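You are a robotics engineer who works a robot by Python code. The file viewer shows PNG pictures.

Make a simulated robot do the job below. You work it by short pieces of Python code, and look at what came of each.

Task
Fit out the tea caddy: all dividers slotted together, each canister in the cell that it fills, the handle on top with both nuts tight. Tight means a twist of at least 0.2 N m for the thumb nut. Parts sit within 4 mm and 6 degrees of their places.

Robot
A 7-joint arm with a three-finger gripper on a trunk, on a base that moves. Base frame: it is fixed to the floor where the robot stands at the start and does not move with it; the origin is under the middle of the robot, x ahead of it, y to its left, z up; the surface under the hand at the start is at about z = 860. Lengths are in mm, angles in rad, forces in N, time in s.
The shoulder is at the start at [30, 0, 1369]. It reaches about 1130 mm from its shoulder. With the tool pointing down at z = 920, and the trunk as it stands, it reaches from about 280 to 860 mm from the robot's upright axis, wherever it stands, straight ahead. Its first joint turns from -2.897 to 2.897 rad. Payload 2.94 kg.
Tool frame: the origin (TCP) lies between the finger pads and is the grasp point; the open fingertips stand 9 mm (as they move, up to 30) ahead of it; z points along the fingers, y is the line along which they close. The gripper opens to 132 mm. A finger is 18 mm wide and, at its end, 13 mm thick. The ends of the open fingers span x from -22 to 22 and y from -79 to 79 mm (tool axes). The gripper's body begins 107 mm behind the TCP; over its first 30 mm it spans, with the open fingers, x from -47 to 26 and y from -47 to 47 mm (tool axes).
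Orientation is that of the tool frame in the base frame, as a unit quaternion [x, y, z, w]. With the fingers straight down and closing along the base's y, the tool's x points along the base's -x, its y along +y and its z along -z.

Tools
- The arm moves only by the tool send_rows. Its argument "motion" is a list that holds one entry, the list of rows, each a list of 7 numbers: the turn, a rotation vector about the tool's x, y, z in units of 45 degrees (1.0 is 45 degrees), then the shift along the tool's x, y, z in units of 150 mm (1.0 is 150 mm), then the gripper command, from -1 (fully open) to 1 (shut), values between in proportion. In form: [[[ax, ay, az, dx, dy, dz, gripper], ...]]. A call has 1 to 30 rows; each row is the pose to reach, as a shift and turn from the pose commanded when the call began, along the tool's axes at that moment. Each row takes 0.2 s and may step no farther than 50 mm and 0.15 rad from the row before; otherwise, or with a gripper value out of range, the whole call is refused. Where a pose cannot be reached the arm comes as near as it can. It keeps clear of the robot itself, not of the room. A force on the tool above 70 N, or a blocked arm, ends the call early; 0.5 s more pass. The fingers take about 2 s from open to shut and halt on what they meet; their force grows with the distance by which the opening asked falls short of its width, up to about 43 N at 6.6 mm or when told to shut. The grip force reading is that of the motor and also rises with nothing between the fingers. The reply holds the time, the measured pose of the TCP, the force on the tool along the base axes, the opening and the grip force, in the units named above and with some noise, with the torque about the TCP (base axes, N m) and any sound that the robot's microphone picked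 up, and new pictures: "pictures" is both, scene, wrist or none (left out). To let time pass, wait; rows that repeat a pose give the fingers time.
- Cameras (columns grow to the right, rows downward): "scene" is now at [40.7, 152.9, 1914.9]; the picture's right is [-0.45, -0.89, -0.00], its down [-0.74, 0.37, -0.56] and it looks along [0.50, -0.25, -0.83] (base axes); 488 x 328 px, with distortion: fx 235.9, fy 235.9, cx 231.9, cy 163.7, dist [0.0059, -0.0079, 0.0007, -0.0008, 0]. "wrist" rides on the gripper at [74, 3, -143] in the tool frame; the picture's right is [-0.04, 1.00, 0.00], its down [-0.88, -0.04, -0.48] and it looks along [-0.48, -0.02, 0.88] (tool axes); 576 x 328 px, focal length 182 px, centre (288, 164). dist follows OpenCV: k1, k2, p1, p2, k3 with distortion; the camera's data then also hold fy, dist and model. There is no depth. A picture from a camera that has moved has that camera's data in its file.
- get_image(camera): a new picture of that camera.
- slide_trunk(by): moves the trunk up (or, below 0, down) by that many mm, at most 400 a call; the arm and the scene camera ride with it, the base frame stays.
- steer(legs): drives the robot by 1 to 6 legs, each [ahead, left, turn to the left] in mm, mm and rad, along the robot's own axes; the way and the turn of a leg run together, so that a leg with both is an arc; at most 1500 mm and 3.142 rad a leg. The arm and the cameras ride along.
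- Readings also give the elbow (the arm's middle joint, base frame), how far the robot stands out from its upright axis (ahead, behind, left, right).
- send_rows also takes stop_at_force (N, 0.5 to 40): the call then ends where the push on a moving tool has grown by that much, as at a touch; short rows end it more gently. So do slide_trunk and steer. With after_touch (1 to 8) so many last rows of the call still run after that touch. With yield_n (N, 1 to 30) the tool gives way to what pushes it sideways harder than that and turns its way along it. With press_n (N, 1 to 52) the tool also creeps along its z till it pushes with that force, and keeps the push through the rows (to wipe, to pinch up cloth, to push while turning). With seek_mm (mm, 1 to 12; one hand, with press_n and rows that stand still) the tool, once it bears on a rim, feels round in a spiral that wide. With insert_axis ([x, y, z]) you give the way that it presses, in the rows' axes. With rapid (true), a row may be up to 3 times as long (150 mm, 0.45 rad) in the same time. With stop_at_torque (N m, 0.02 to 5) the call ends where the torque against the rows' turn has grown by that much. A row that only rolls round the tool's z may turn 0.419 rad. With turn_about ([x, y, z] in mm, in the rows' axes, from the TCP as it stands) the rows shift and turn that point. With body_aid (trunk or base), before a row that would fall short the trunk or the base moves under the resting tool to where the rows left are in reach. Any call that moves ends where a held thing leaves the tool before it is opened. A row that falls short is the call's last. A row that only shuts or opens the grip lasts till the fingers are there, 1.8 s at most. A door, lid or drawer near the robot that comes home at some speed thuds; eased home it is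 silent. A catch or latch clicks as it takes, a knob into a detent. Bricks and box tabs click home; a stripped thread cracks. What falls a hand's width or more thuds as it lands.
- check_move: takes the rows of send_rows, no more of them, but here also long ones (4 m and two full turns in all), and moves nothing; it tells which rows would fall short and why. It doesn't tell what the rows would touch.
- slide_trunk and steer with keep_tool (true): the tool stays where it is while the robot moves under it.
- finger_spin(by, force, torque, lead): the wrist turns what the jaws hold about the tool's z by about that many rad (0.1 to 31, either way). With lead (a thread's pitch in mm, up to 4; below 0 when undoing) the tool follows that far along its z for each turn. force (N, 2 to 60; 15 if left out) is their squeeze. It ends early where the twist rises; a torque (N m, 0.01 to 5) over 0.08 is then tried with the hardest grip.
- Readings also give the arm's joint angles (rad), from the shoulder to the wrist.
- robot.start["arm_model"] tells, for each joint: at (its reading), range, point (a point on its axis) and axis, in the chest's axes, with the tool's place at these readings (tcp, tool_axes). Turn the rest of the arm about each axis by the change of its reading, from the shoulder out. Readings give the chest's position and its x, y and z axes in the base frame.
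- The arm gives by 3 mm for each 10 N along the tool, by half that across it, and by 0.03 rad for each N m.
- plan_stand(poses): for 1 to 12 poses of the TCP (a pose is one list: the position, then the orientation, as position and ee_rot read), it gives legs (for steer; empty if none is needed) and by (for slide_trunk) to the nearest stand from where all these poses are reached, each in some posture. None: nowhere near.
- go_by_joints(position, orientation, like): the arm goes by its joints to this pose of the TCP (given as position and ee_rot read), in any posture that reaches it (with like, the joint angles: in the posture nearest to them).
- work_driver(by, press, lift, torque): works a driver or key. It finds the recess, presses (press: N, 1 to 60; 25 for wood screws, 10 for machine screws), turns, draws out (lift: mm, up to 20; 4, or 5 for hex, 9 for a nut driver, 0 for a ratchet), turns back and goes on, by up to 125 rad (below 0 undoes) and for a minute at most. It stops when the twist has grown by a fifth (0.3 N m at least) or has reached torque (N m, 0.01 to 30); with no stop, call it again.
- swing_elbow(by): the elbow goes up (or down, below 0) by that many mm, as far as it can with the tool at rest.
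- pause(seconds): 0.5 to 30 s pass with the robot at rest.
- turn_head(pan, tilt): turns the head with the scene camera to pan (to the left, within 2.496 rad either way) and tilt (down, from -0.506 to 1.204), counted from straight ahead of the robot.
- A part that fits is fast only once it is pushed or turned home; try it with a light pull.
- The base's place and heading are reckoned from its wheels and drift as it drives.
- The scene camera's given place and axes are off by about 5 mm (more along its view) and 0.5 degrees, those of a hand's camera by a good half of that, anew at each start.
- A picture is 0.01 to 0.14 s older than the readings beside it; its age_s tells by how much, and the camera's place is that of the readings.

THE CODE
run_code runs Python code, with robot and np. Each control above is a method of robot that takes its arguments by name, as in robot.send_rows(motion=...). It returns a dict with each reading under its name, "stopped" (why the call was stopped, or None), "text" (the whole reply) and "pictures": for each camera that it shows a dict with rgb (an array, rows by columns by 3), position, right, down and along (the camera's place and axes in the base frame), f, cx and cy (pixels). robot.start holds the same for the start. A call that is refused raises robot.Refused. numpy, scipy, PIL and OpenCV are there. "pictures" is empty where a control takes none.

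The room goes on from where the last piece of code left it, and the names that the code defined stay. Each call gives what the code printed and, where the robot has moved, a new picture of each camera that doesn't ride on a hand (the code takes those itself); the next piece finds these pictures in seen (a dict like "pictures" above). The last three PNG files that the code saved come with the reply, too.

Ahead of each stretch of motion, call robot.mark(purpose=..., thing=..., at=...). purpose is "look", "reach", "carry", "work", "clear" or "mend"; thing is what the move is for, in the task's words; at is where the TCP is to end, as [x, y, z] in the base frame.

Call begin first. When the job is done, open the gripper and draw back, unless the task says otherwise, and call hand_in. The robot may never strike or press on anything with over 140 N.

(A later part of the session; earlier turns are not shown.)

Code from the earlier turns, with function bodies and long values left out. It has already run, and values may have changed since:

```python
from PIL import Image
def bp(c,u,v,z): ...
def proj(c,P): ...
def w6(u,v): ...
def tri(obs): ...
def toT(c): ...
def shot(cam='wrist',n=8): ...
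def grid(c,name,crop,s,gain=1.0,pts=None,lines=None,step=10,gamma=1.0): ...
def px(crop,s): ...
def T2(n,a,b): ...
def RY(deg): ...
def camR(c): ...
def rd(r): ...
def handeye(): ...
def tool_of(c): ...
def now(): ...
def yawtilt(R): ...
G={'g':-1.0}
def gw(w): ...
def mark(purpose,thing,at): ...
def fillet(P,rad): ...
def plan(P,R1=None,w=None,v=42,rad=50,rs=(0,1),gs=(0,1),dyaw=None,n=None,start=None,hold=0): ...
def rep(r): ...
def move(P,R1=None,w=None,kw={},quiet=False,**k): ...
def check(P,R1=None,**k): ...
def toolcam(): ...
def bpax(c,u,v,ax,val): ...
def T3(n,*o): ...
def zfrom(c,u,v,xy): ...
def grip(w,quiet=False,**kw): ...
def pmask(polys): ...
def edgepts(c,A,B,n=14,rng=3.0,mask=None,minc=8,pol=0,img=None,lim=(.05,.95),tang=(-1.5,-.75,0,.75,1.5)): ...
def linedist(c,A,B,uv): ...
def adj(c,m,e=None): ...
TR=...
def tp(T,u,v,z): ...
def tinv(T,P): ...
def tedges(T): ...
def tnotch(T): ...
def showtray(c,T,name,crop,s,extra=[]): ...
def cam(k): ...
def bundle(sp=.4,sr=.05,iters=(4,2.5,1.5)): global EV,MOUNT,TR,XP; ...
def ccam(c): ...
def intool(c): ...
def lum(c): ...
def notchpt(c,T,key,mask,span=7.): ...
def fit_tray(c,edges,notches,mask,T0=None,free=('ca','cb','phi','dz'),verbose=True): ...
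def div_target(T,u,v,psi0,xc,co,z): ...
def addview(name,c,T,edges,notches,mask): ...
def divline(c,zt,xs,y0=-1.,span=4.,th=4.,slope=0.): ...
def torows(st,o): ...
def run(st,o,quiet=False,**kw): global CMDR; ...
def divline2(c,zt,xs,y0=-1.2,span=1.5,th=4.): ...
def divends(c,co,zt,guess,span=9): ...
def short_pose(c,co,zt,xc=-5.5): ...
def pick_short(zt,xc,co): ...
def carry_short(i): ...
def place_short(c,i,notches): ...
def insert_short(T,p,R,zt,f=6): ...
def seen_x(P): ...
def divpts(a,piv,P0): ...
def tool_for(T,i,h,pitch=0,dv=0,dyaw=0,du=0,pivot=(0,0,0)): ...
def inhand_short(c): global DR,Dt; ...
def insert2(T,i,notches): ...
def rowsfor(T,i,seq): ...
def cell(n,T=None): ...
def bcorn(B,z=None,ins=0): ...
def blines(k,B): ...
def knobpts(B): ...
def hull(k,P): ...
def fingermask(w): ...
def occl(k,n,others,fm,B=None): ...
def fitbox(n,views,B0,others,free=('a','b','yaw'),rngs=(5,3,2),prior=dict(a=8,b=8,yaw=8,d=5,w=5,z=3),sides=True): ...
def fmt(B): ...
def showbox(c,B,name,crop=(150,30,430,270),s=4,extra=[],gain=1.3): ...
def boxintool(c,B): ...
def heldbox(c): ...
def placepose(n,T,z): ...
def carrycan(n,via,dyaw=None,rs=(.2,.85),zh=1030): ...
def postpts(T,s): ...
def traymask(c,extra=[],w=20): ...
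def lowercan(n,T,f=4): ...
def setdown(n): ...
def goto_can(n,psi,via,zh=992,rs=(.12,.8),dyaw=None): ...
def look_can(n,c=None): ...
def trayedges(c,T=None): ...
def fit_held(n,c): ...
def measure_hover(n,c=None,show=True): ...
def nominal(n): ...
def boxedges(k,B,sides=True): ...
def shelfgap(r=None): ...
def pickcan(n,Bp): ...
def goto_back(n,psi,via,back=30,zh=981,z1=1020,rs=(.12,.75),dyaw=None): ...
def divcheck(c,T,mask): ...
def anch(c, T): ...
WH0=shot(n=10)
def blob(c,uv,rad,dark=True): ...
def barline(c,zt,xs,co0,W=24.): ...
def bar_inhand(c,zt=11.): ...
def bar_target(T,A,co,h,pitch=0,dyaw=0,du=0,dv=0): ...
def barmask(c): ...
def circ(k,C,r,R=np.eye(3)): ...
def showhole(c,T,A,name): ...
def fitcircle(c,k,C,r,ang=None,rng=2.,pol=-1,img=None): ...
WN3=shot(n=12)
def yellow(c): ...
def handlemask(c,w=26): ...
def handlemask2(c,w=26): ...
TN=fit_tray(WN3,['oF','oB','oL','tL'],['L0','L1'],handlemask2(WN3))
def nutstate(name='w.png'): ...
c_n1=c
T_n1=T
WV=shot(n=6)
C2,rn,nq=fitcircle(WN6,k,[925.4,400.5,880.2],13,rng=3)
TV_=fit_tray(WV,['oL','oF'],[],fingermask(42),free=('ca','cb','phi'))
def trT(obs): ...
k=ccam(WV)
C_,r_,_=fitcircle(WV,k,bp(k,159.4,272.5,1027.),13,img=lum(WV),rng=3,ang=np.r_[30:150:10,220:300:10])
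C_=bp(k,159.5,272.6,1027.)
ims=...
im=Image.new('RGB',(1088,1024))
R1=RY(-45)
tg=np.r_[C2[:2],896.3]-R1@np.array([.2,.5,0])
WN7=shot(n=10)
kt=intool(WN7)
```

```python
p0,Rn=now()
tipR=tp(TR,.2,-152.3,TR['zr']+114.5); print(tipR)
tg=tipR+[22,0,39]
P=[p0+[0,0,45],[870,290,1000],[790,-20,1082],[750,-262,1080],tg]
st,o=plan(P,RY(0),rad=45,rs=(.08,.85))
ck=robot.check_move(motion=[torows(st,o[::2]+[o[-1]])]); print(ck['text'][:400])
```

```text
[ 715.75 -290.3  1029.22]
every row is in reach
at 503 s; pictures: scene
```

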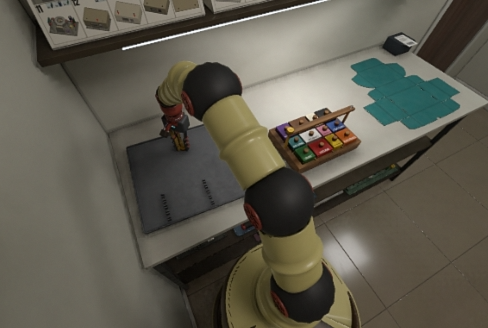

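```python
mark('carry','second thumb nut',tipR+[0,0,19])
r=run(st,o)
WN8=shot(n=12); k=ccam(WN8); kt=intool(WN8)
print(proj(k,tipR[None]))
grid(WN8,'b.png',(0,0,576,328),2,1.2,gamma=.8)
grid(WN8,'c.png',(250,95,326,175),12,1.4,gamma=.75)
```

```text
t 508.6 p [ 737.17 -290.71 1068.89] yaw -0.01 tilt [-0.21 -0.23] F [-0.86  0.4   0.3 ] M [-0.02  0.03 -0.02] w 24.1 gf 42.7 stop None
   > joints allow a turn about the tool's z of: [3.84, -2.094]
[[286.83 124.7 ]]
at 509 s; pictures: scene, b.png, c.png
```

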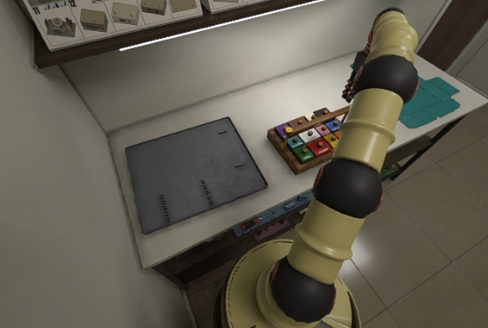

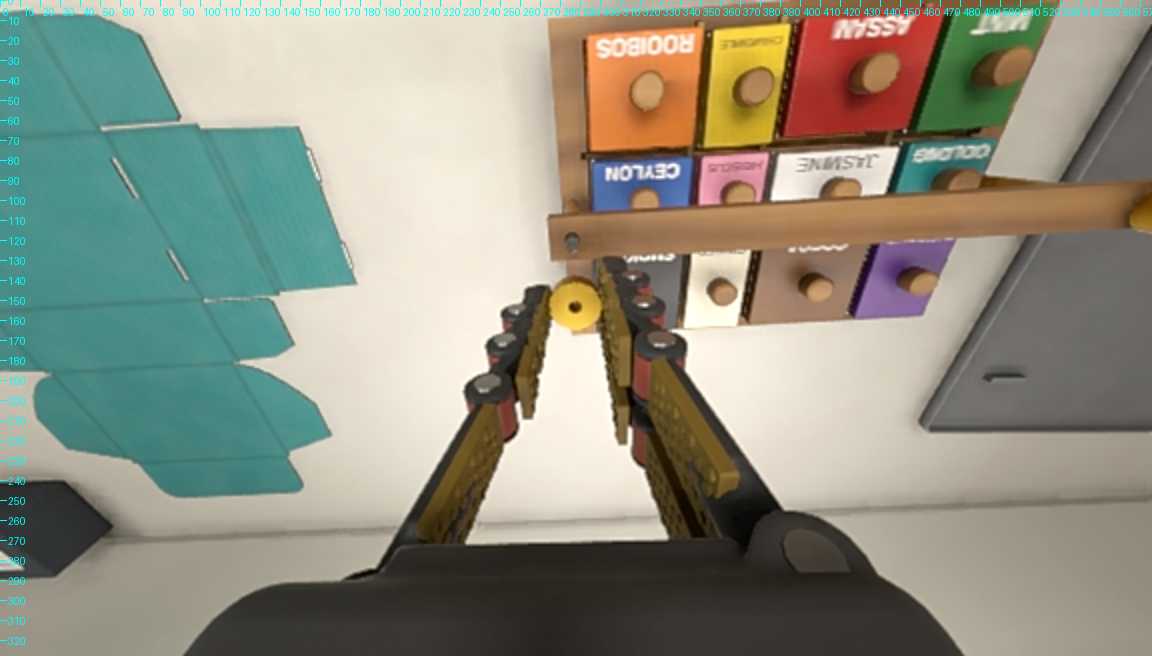

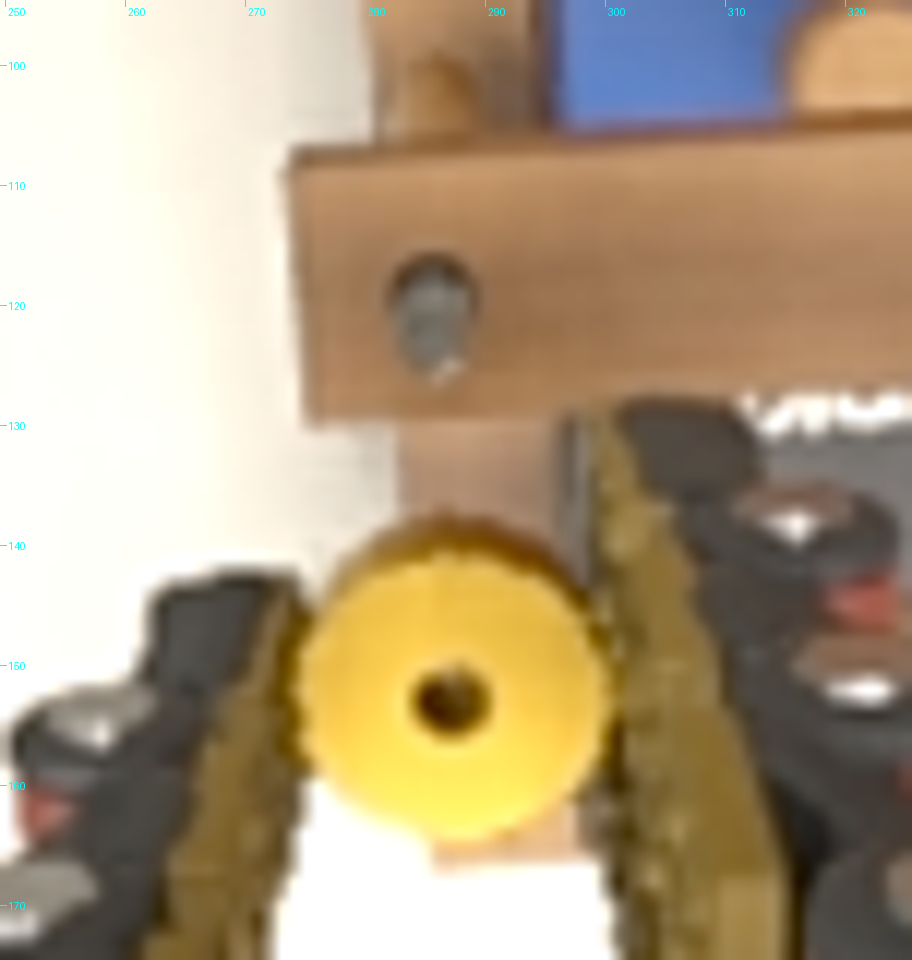

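```python
T8_=fit_tray(WN8,['oR','oB','oF'],[],handlemask2(WN8))
k=ccam(WN8); kt=intool(WN8); p0,Rn=now(); T=T8_
for z in (97,100,103):
    print(z,'hole',tinv(T,bp(k,285.6,119.5,T['zr']+z))[:2],'corners',tinv(T,bp(k,273.6,108.8,T['zr']+z))[:2],tinv(T,bp(k,275,129.9,T['zr']+z))[:2])
for z in (112,114.5,117):
    print(z,'tip',tinv(T,bp(k,285.8,124.6,T['zr']+z))[:2])
print('handle top widths', [(z,np.round(np.linalg.norm(bp(k,u,v1,T['zr']+z)-bp(k,u+1,v2,T['zr']+z)),1)) for z in (100,) for u,v1,v2 in ((275,108.8,129.9),)])
C,rr,_=fitcircle(WN8,kt,[.3,-.2,16.6],12.7,ang=np.r_[-50:51:10,130:231:10],img=yellow(WN8),rng=2); print(C,rr)
L=[circ(k,tp(T,.2,-152.5,T['zr']+z),r_) for z,r_ in ((100,3),(100,4),(114.5,1.5),(0,5))]
a=grid(WN8,None,(270,95,302,135),20,1.5,gamma=.75,step=5); b=grid(WN8,None,(270,95,302,135),20,1.5,gamma=.75,step=5,lines=L)
im=Image.new('RGB',(1280,800)); im.paste(a,(0,0)); im.paste(b,(640,0)); im.save('c.png')
grid(WN8,'a.png',(476,70,576,130),10,1.5,gamma=.75)
```

```text
tray {'ca': 712.06, 'cb': -139.59, 'phi': 0.8, 'zr': 913.9} {'oR': (14, 0.1), 'oB': (16, 0.1), 'oF': (8, -0.0), 'p': (4, -0.1)}
97 hole [   0.99 -152.14] corners [ -11.39 -164.36] [  12.22 -165.03]
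100 hole [   0.2  -152.06] corners [ -12.  -164.1] [  11.26 -164.76]
103 hole [  -0.59 -151.98] corners [ -12.61 -163.84] [  10.3  -164.49]
112 tip [   2.39 -151.88]
114.5 tip [   1.66 -151.81]
117 tip [   0.93 -151.75]
handle top widths [(100, np.float64(23.3))]
[ 0.43  0.04 16.6 ] 12.478747643231195
at 509 s; pictures: c.png, a.png
```

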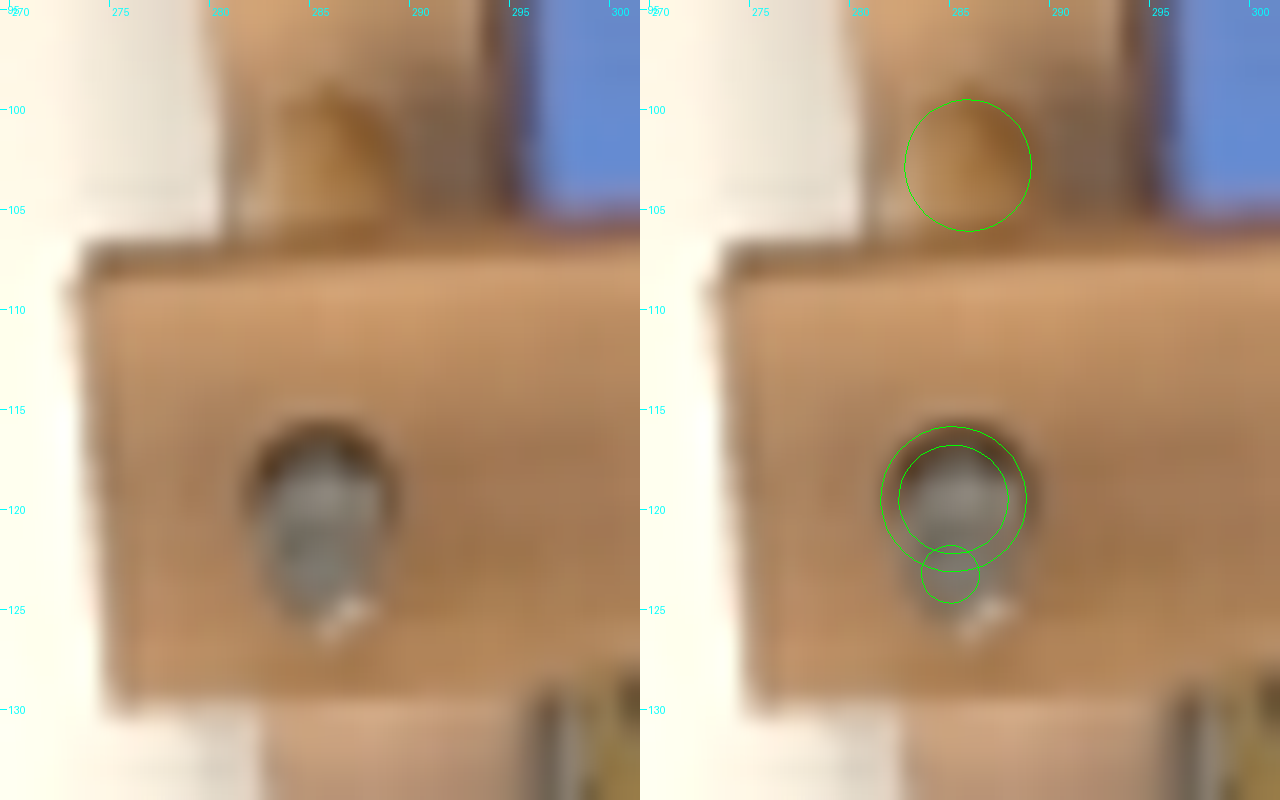

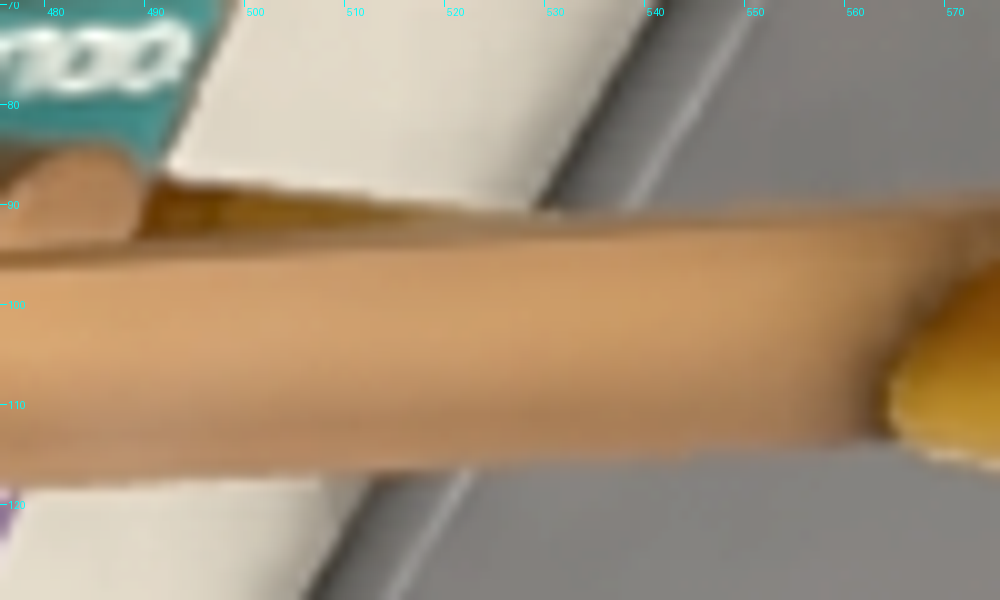

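```python
NUT2=np.array([.4,-.05,26.5]); T=T8_; R1=RY(0)
def nutat(z): return tp(T,.4,-152.0,T['zr']+z)-R1@NUT2
mark('carry','second thumb nut',nutat(106))
r=move([nutat(124),nutat(119)],R1,v=10,rad=4)
def nutstate2(name='w.png',edges=('oF','oB','oR'),w=26):
    c=shot(n=12); T=fit_tray(c,list(edges),[],handlemask2(c,w),verbose=False); p0,Rn=now(); kt=intool(c)
    C,rr,_=fitcircle(c,kt,[.4,0,17],12.7,ang=np.r_[-50:51:10,130:231:10],img=yellow(c),rng=2)
    print('nut in tool',C,'r %.2f'%rr,'nut bottom in tray',tinv(T,p0+Rn@[C[0],C[1],26.5])-[0,0,T['zr']],{k_:round(float(T[k_]),1) for k_ in ('ca','cb','phi','zr')})
    grid(c,name,(250,110,326,180),12,1.3,gamma=.8); return c,T
WN9,T9_=nutstate2()
```

```text
t 509.8 p [ 716.9  -292.36 1059.78] yaw -0.00 tilt [-0.01  0.09] F [ 0.45  0.77 -0.9 ] M [-0.03 -0.01  0.  ] w 24.1 gf 42.8 stop None
   > joints allow a turn about the tool's z of: [3.84, -2.094]
nut in tool [-0.03  0.23 17.  ] r 12.45 nut bottom in tray [   0.61 -151.65  116.3 ] {'ca': 714.1, 'cb': -140.5, 'phi': 0.8, 'zr': 917.0}
at 510 s; pictures: scene, w.png
```

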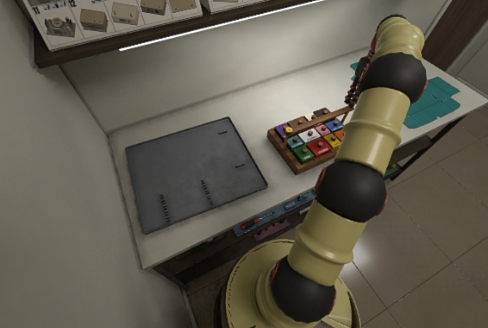

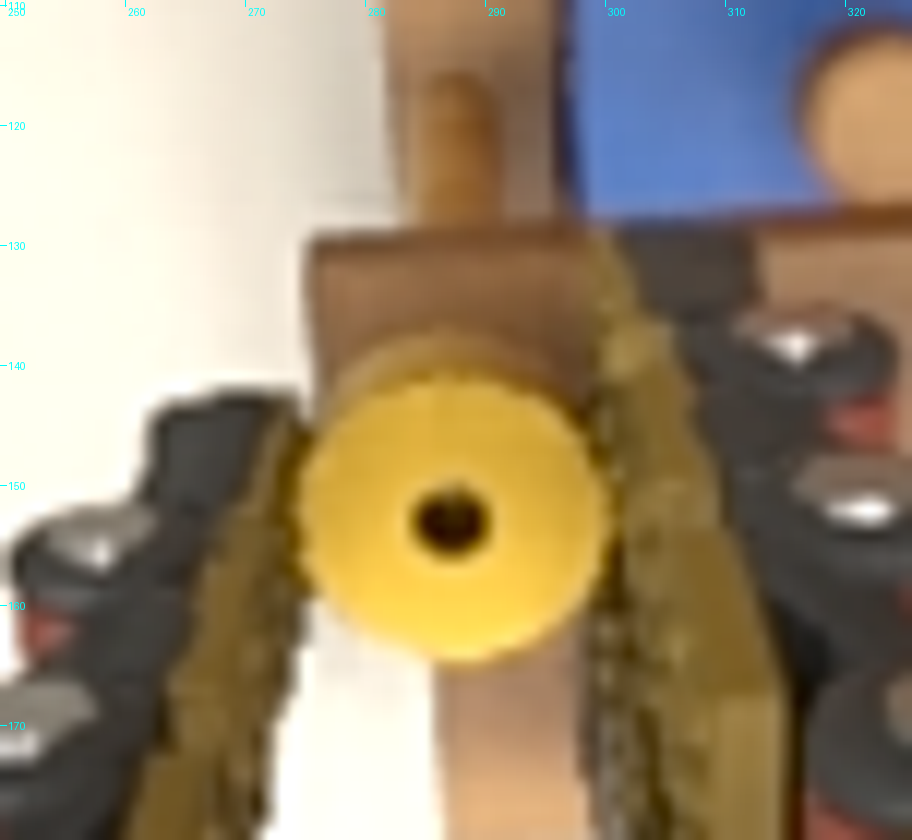

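```python
p0,Rn=now()
r=move([p0+[0,-.2,-17]],RY(0),v=2.5,kw=dict(stop_at_force=3))
WN10,T10_=nutstate2()
```

```text
t 511.6 p [ 714.8  -291.17 1048.63] yaw -0.04 tilt [-0.02  0.05] F [ 0.12 -1.83  0.8 ] M [-0.02 -0.    0.02] w 24.1 gf 42.9 stop stopped in row 7: the force on the tool changed by as much as was asked; the commanded pose now lies on the row's line, as far along as the tool got
   > joints allow a turn about the tool's z of: [3.84, -2.094]
   > stopped in row 7: the force on the tool changed by as much as was asked; the commanded pose now lies on the row's line, as far along as the tool got
nut in tool [-0.   -0.13 17.  ] r 12.56 nut bottom in tray [  -0.17 -152.27  105.69] {'ca': 712.7, 'cb': -139.0, 'phi': 0.8, 'zr': 916.4}
at 512 s; pictures: scene, w.png
```

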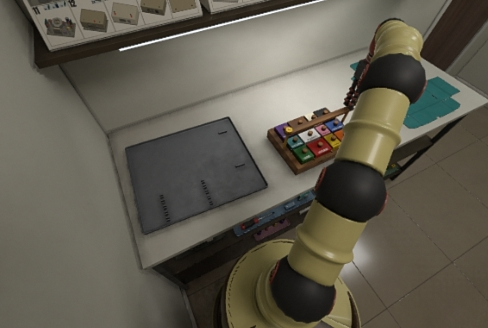

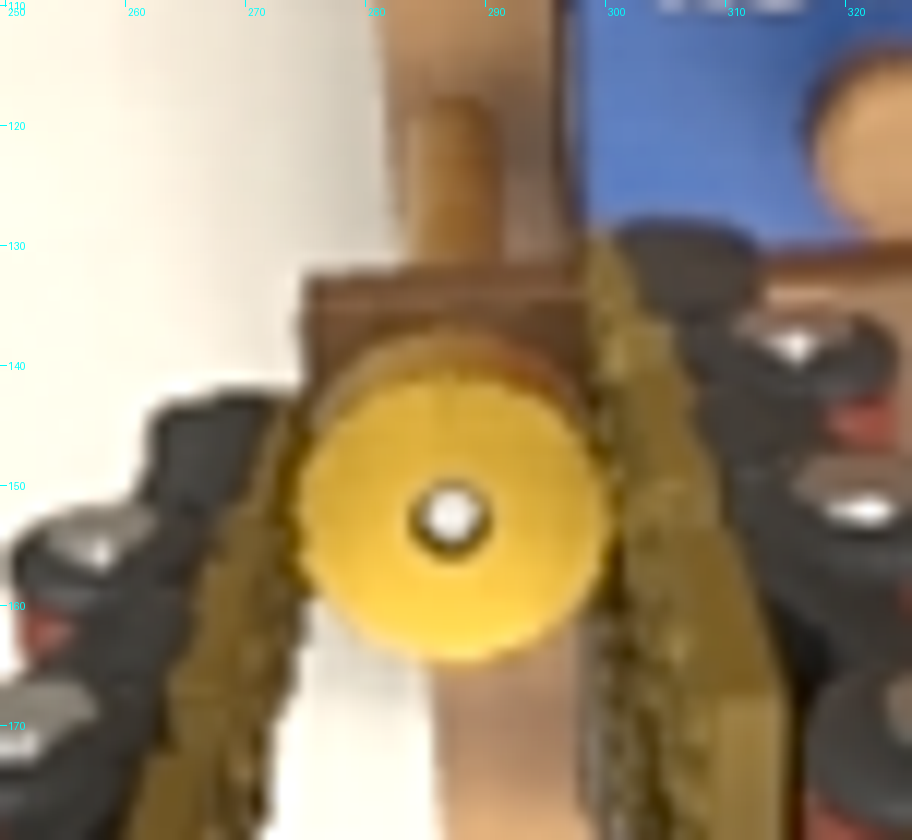

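```python
mark('work','second thumb nut',[715.5,-291,1044])
r=robot.finger_spin(by=31,force=15,torque=0.3,lead=1)
rep(r)
G['g']=gw(r['gripper_width']); CMDR=now()[1]
WN11=c=shot(n=12); T11_=T=fit_tray(c,['oF','oB','oR'],[],handlemask2(c,36)); p0,Rn=now(); kt=intool(c)
for z in (14,17.3,20):
    C,rr,n=fitcircle(c,kt,[.3-(z-17.3)*.46,0,z],12.9,ang=np.r_[-90:91:10,130:231:10],img=yellow(c),rng=2.5)
    print(z,C,rr,n, tinv(T,p0+Rn@C)-[0,0,T['zr']])
grid(c,'w.png',(250,110,326,180),12,1.3,gamma=.75)
grid(c,'b.png',(0,0,576,328),2,1.2,gamma=.8)
```

```text
t 572.6 p [ 714.44 -291.55 1045.75] yaw 158.86 tilt [0.12 0.04] F [ 0.08 -0.31  0.3 ] M [ 0.02  0.   -0.01] w 36.0 gf 0.0 stop None
   > mean force: [0.17, -0.03, -0.01]
   > fingers rolled: 19.199
   > strokes: 7
tray {'ca': 713.46, 'cb': -142.91, 'phi': 0.88, 'zr': 913.76} {'oF': (7, 0.1), 'oB': (24, 0.0), 'oR': (10, -0.0), 'p': (4, -0.2)}
14 [ 2.    0.07 14.  ] 12.58563713225389 30 [   0.56 -149.43  118.  ]
17.3 [ 0.49 -0.01 17.3 ] 12.844925553627286 30 [  -0.8  -148.78  114.7 ]
20 [-0.75 -0.07 20.  ] 13.065114896644952 30 [  -1.93 -148.25  112.  ]
at 573 s; pictures: scene, w.png, b.png
```

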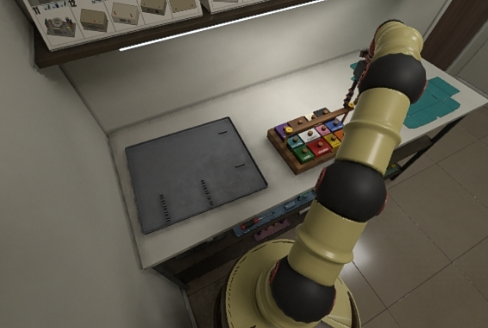

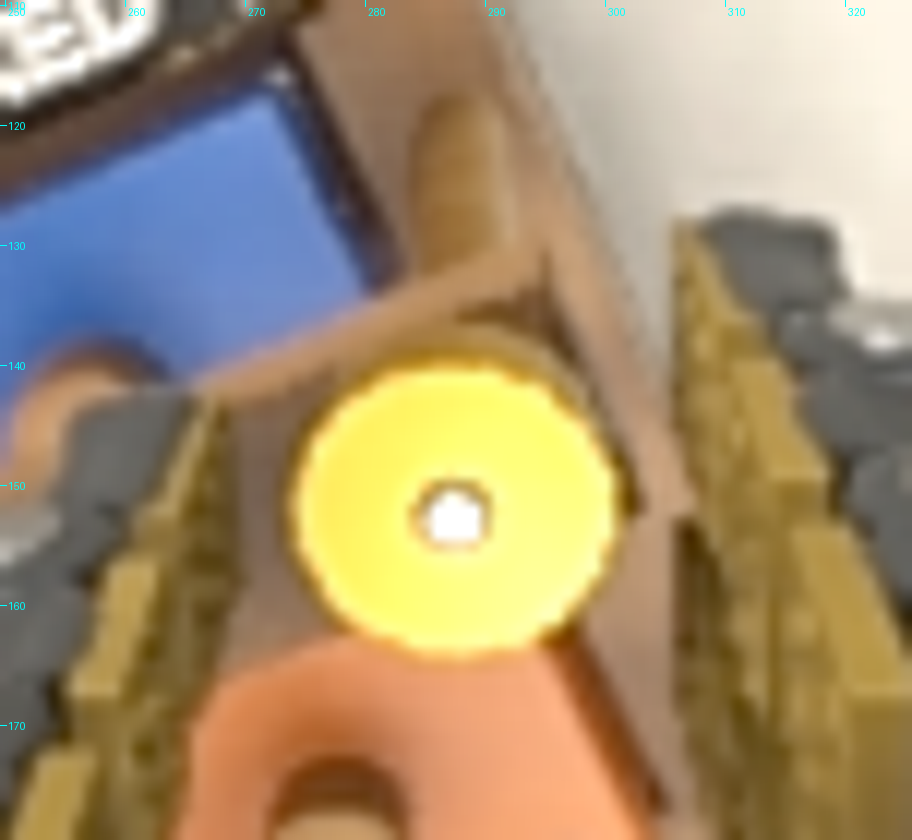

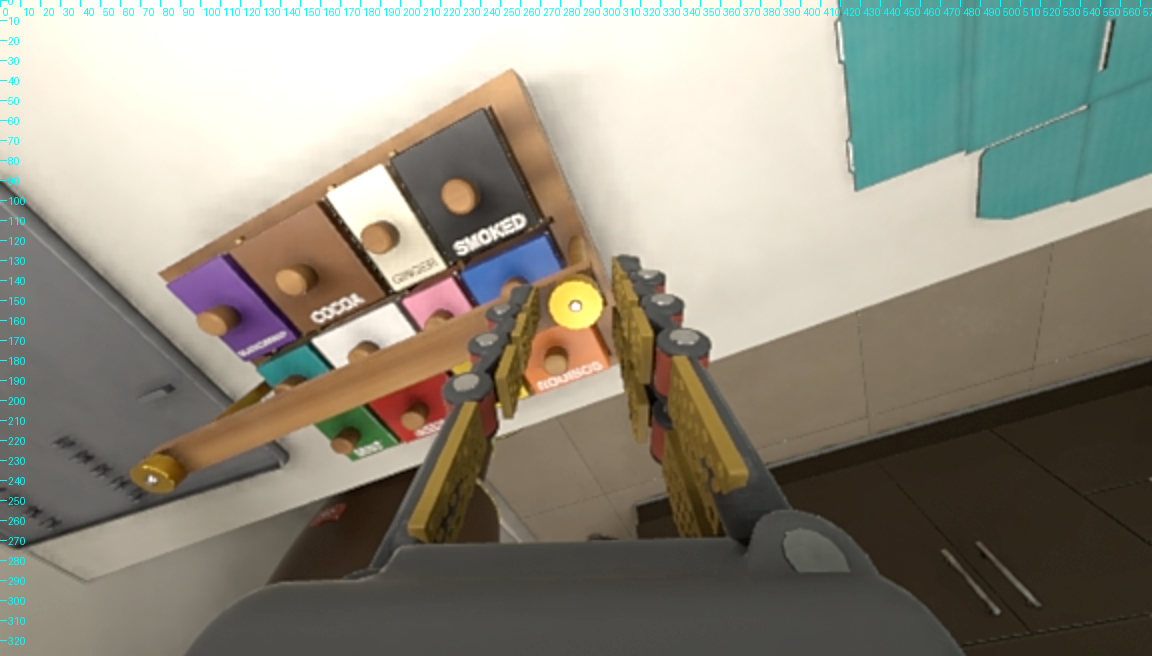

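```python
r=robot.finger_spin(by=31,force=15,torque=0.3,lead=1)
rep(r)
G['g']=gw(r['gripper_width']); CMDR=now()[1]
WN12=c=shot(n=12); T12_=T=fit_tray(c,['oF','oB','oR'],[],handlemask2(c,36)); p0,Rn=now(); kt=intool(c)
for z in (14,17.3,20):
    C,rr,n=fitcircle(c,kt,[.3-(z-17.3)*.46,0,z],12.9,ang=np.r_[-90:91:10,130:231:10],img=yellow(c),rng=2.5)
    print(z,C,rr,n, tinv(T,p0+Rn@C)-[0,0,T['zr']])
grid(c,'w.png',(250,110,326,180),12,1.3,gamma=.75)
grid(c,'b.png',(0,0,576,328),2,1.2,gamma=.8)
```

```text
t 619.6 p [ 713.9  -290.6  1045.45] yaw 174.52 tilt [0.15 0.12] F [-0.33 -0.22 -0.3 ] M [-0.   -0.01 -0.02] w 36.0 gf 0.0 stop the twist at the wrist rose to the torque asked for
   > mean force: [0.11, -0.4, 0.08]
   > fingers rolled: 6.021
   > strokes: 5
   > stopped: the twist at the wrist rose to the torque asked for
tray {'ca': 712.5, 'cb': -138.97, 'phi': 0.85, 'zr': 915.37} {'oF': (16, 0.0), 'oB': (24, -0.0), 'oR': (14, -0.0), 'p': (4, -0.0)}
14 [ 2.16  0.22 14.  ] 12.639457333873585 30 [   1.3  -152.05  116.08]
17.3 [ 0.65  0.14 17.3 ] 12.910156559586465 30 [  -0.18 -151.8   112.78]
20 [-0.6   0.07 20.  ] 13.129710050696032 30 [  -1.41 -151.59  110.08]
at 620 s; pictures: scene, w.png, b.png
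```

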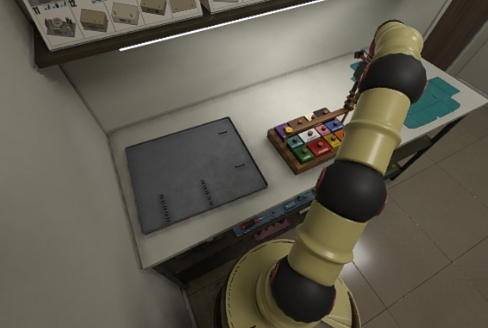

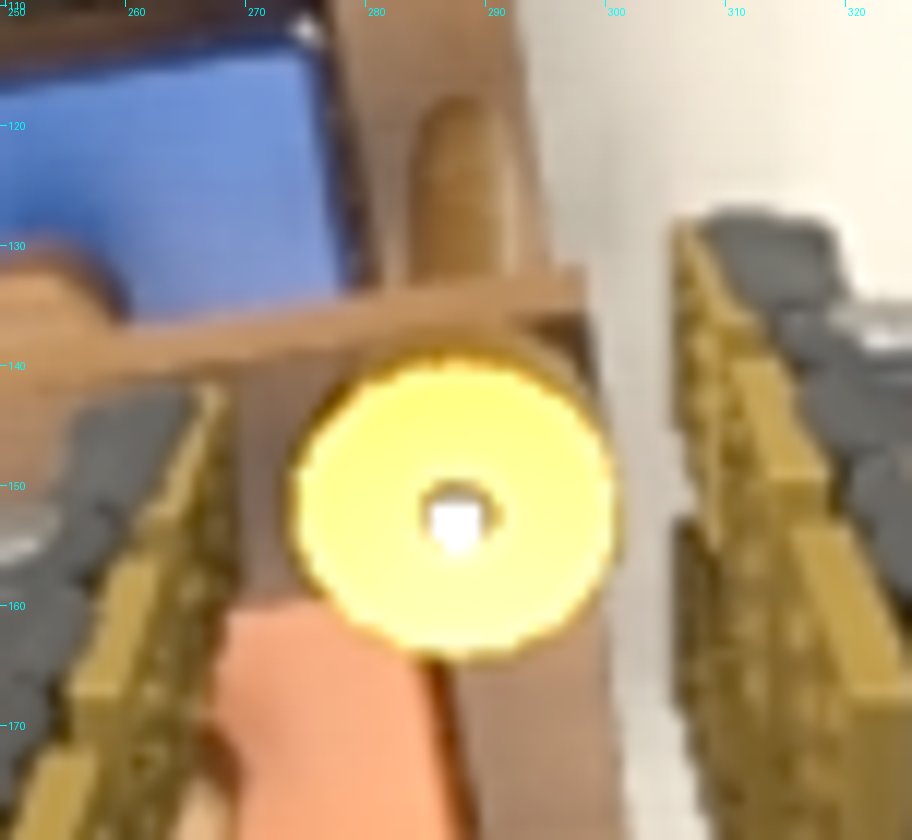

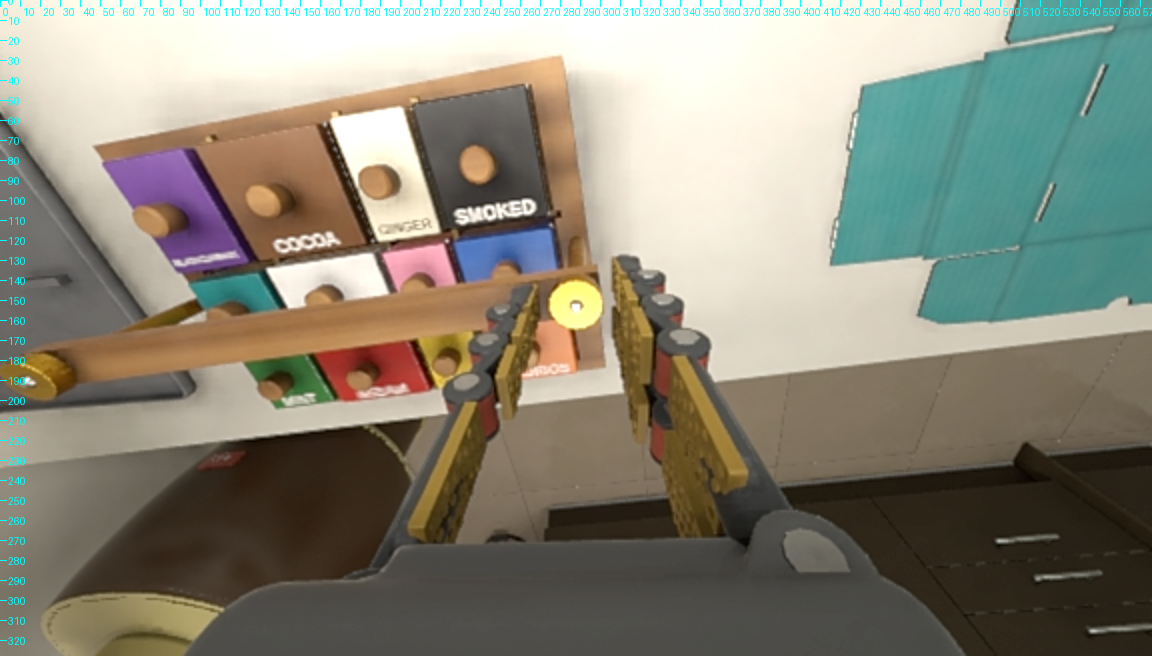

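```python
a=grid(WN12,None,(0,162,56,212),11,1.6,gamma=.7); b=grid(WN11,None,(56,211,112,261),11,1.6,gamma=.7)
im=Image.new('RGB',(1232,550)); im.paste(a,(0,0)); im.paste(b,(616,0)); im.save('a.png')
grid(WN12,'b.png',(0,20,320,215),4,1.15,gamma=.85)
grid(WN8,'c.png',(260,0,576,175),4,1.15,gamma=.85)
k=ccam(WN12); T=T12_
for z in (98,100,102):
    print(z,'near top edge',tinv(T,bp(k,296,134.8,T['zr']+z))[:2],'far top edge',tinv(T,bp(k,274,160,T['zr']+z))[:2])
```

```text
98 near top edge [  11.09 -162.12] far top edge [ -13.64 -134.68]
100 near top edge [  11.78 -162.15] far top edge [ -12.66 -135.02]
102 near top edge [  12.48 -162.17] far top edge [ -11.68 -135.35]
at 620 s; pictures: a.png, b.png, c.png
```

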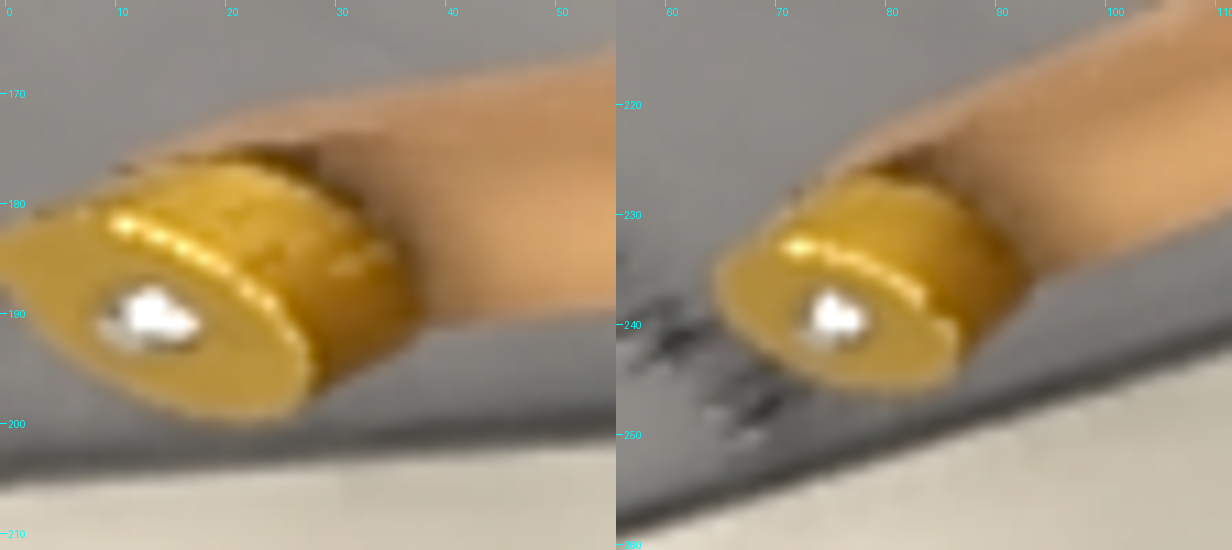

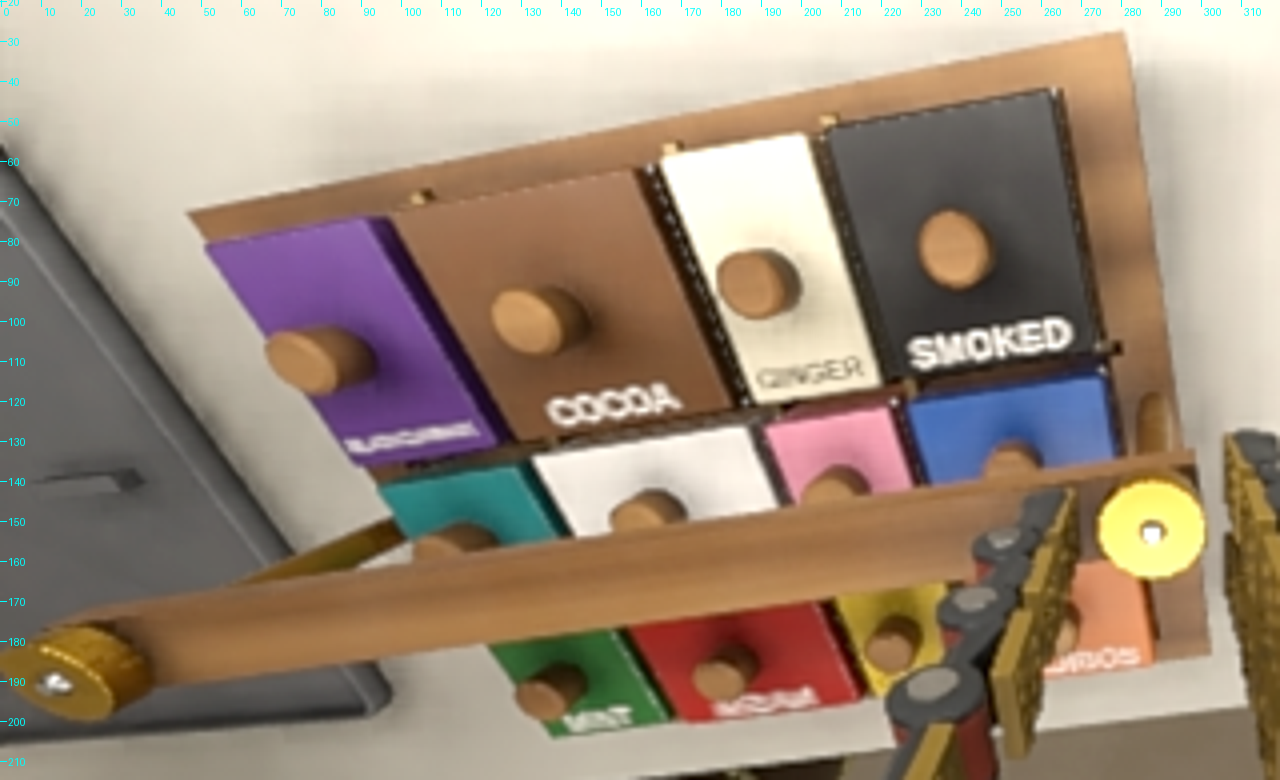

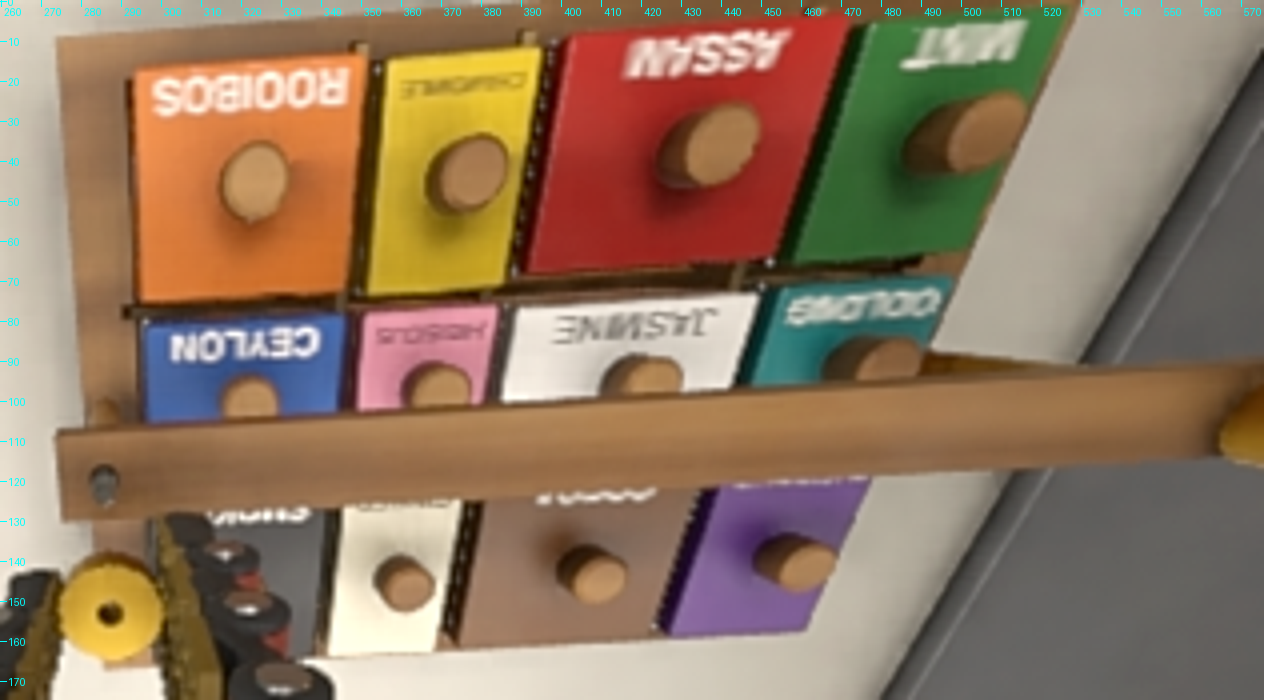

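```python
p0,Rn=now(); tg=np.array([672,-275,1165.])
mark('clear','second thumb nut',tg)
r=move([p0+[0,0,45],tg],None,w=132,v=24,rad=20,gs=(.1,.9),hold=3)
WF=shot(n=12); TF=fit_tray(WF,['oF','oB','oR','oL'],[],handlemask2(WF,120))
grid(WF,'b.png',(0,0,576,328),2,1.15,gamma=.85)
grid(WF,'c.png',(100,0,330,160),5,1.15,gamma=.85)
```

```text
t 621.9 p [ 672.89 -272.85 1163.87] yaw 174.49 tilt [-0.02  0.41] F [-0.85  0.76 -0.3 ] M [-0.01  0.01  0.02] w 132.2 gf 0.1 stop None
   > mean force: [-0.28, 0.03, 0.1]
   > joints allow a turn about the tool's z of: [0.698, -5.236]
tray {'ca': 713.04, 'cb': -136.64, 'phi': 0.88, 'zr': 914.55} {'oF': (16, 0.3), 'oB': (24, -0.1), 'oR': (18, 0.1), 'oL': (18, -0.2), 'p': (4, -0.0)}
at 622 s; pictures: scene, b.png, c.png
```

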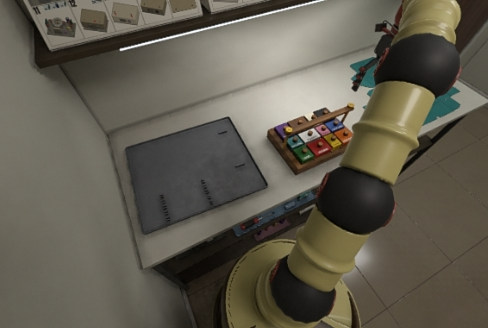

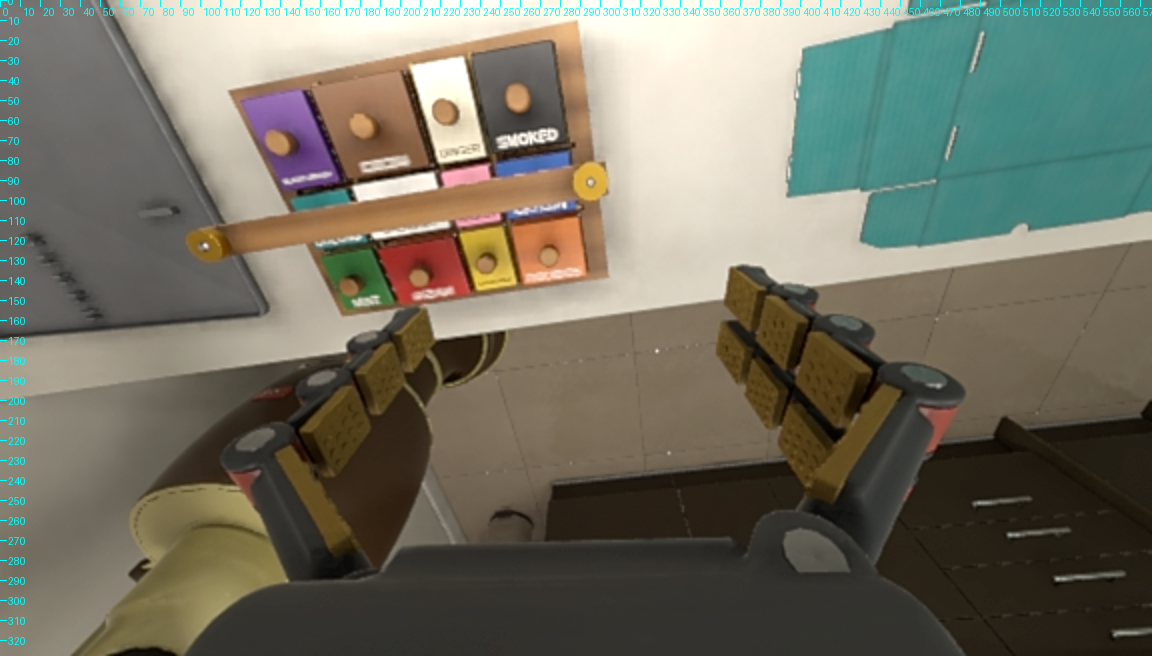

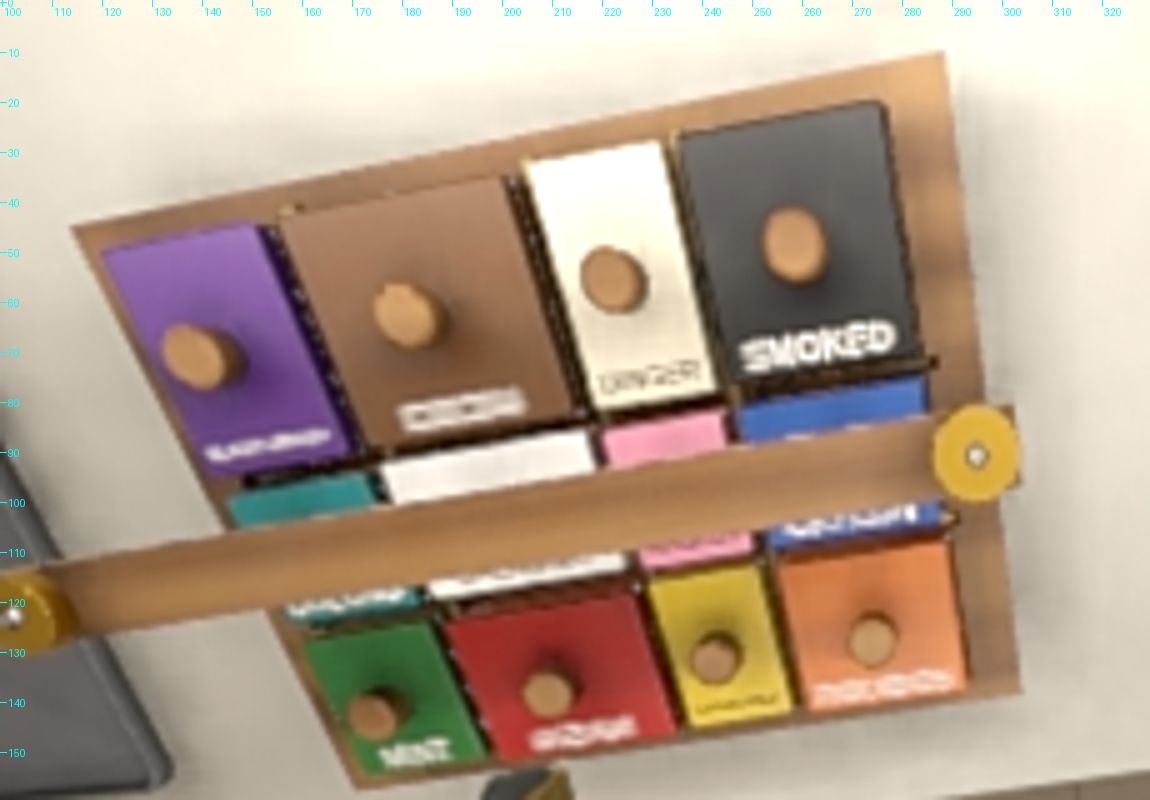

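Request:
hand_in()

```text
Handed in.
```

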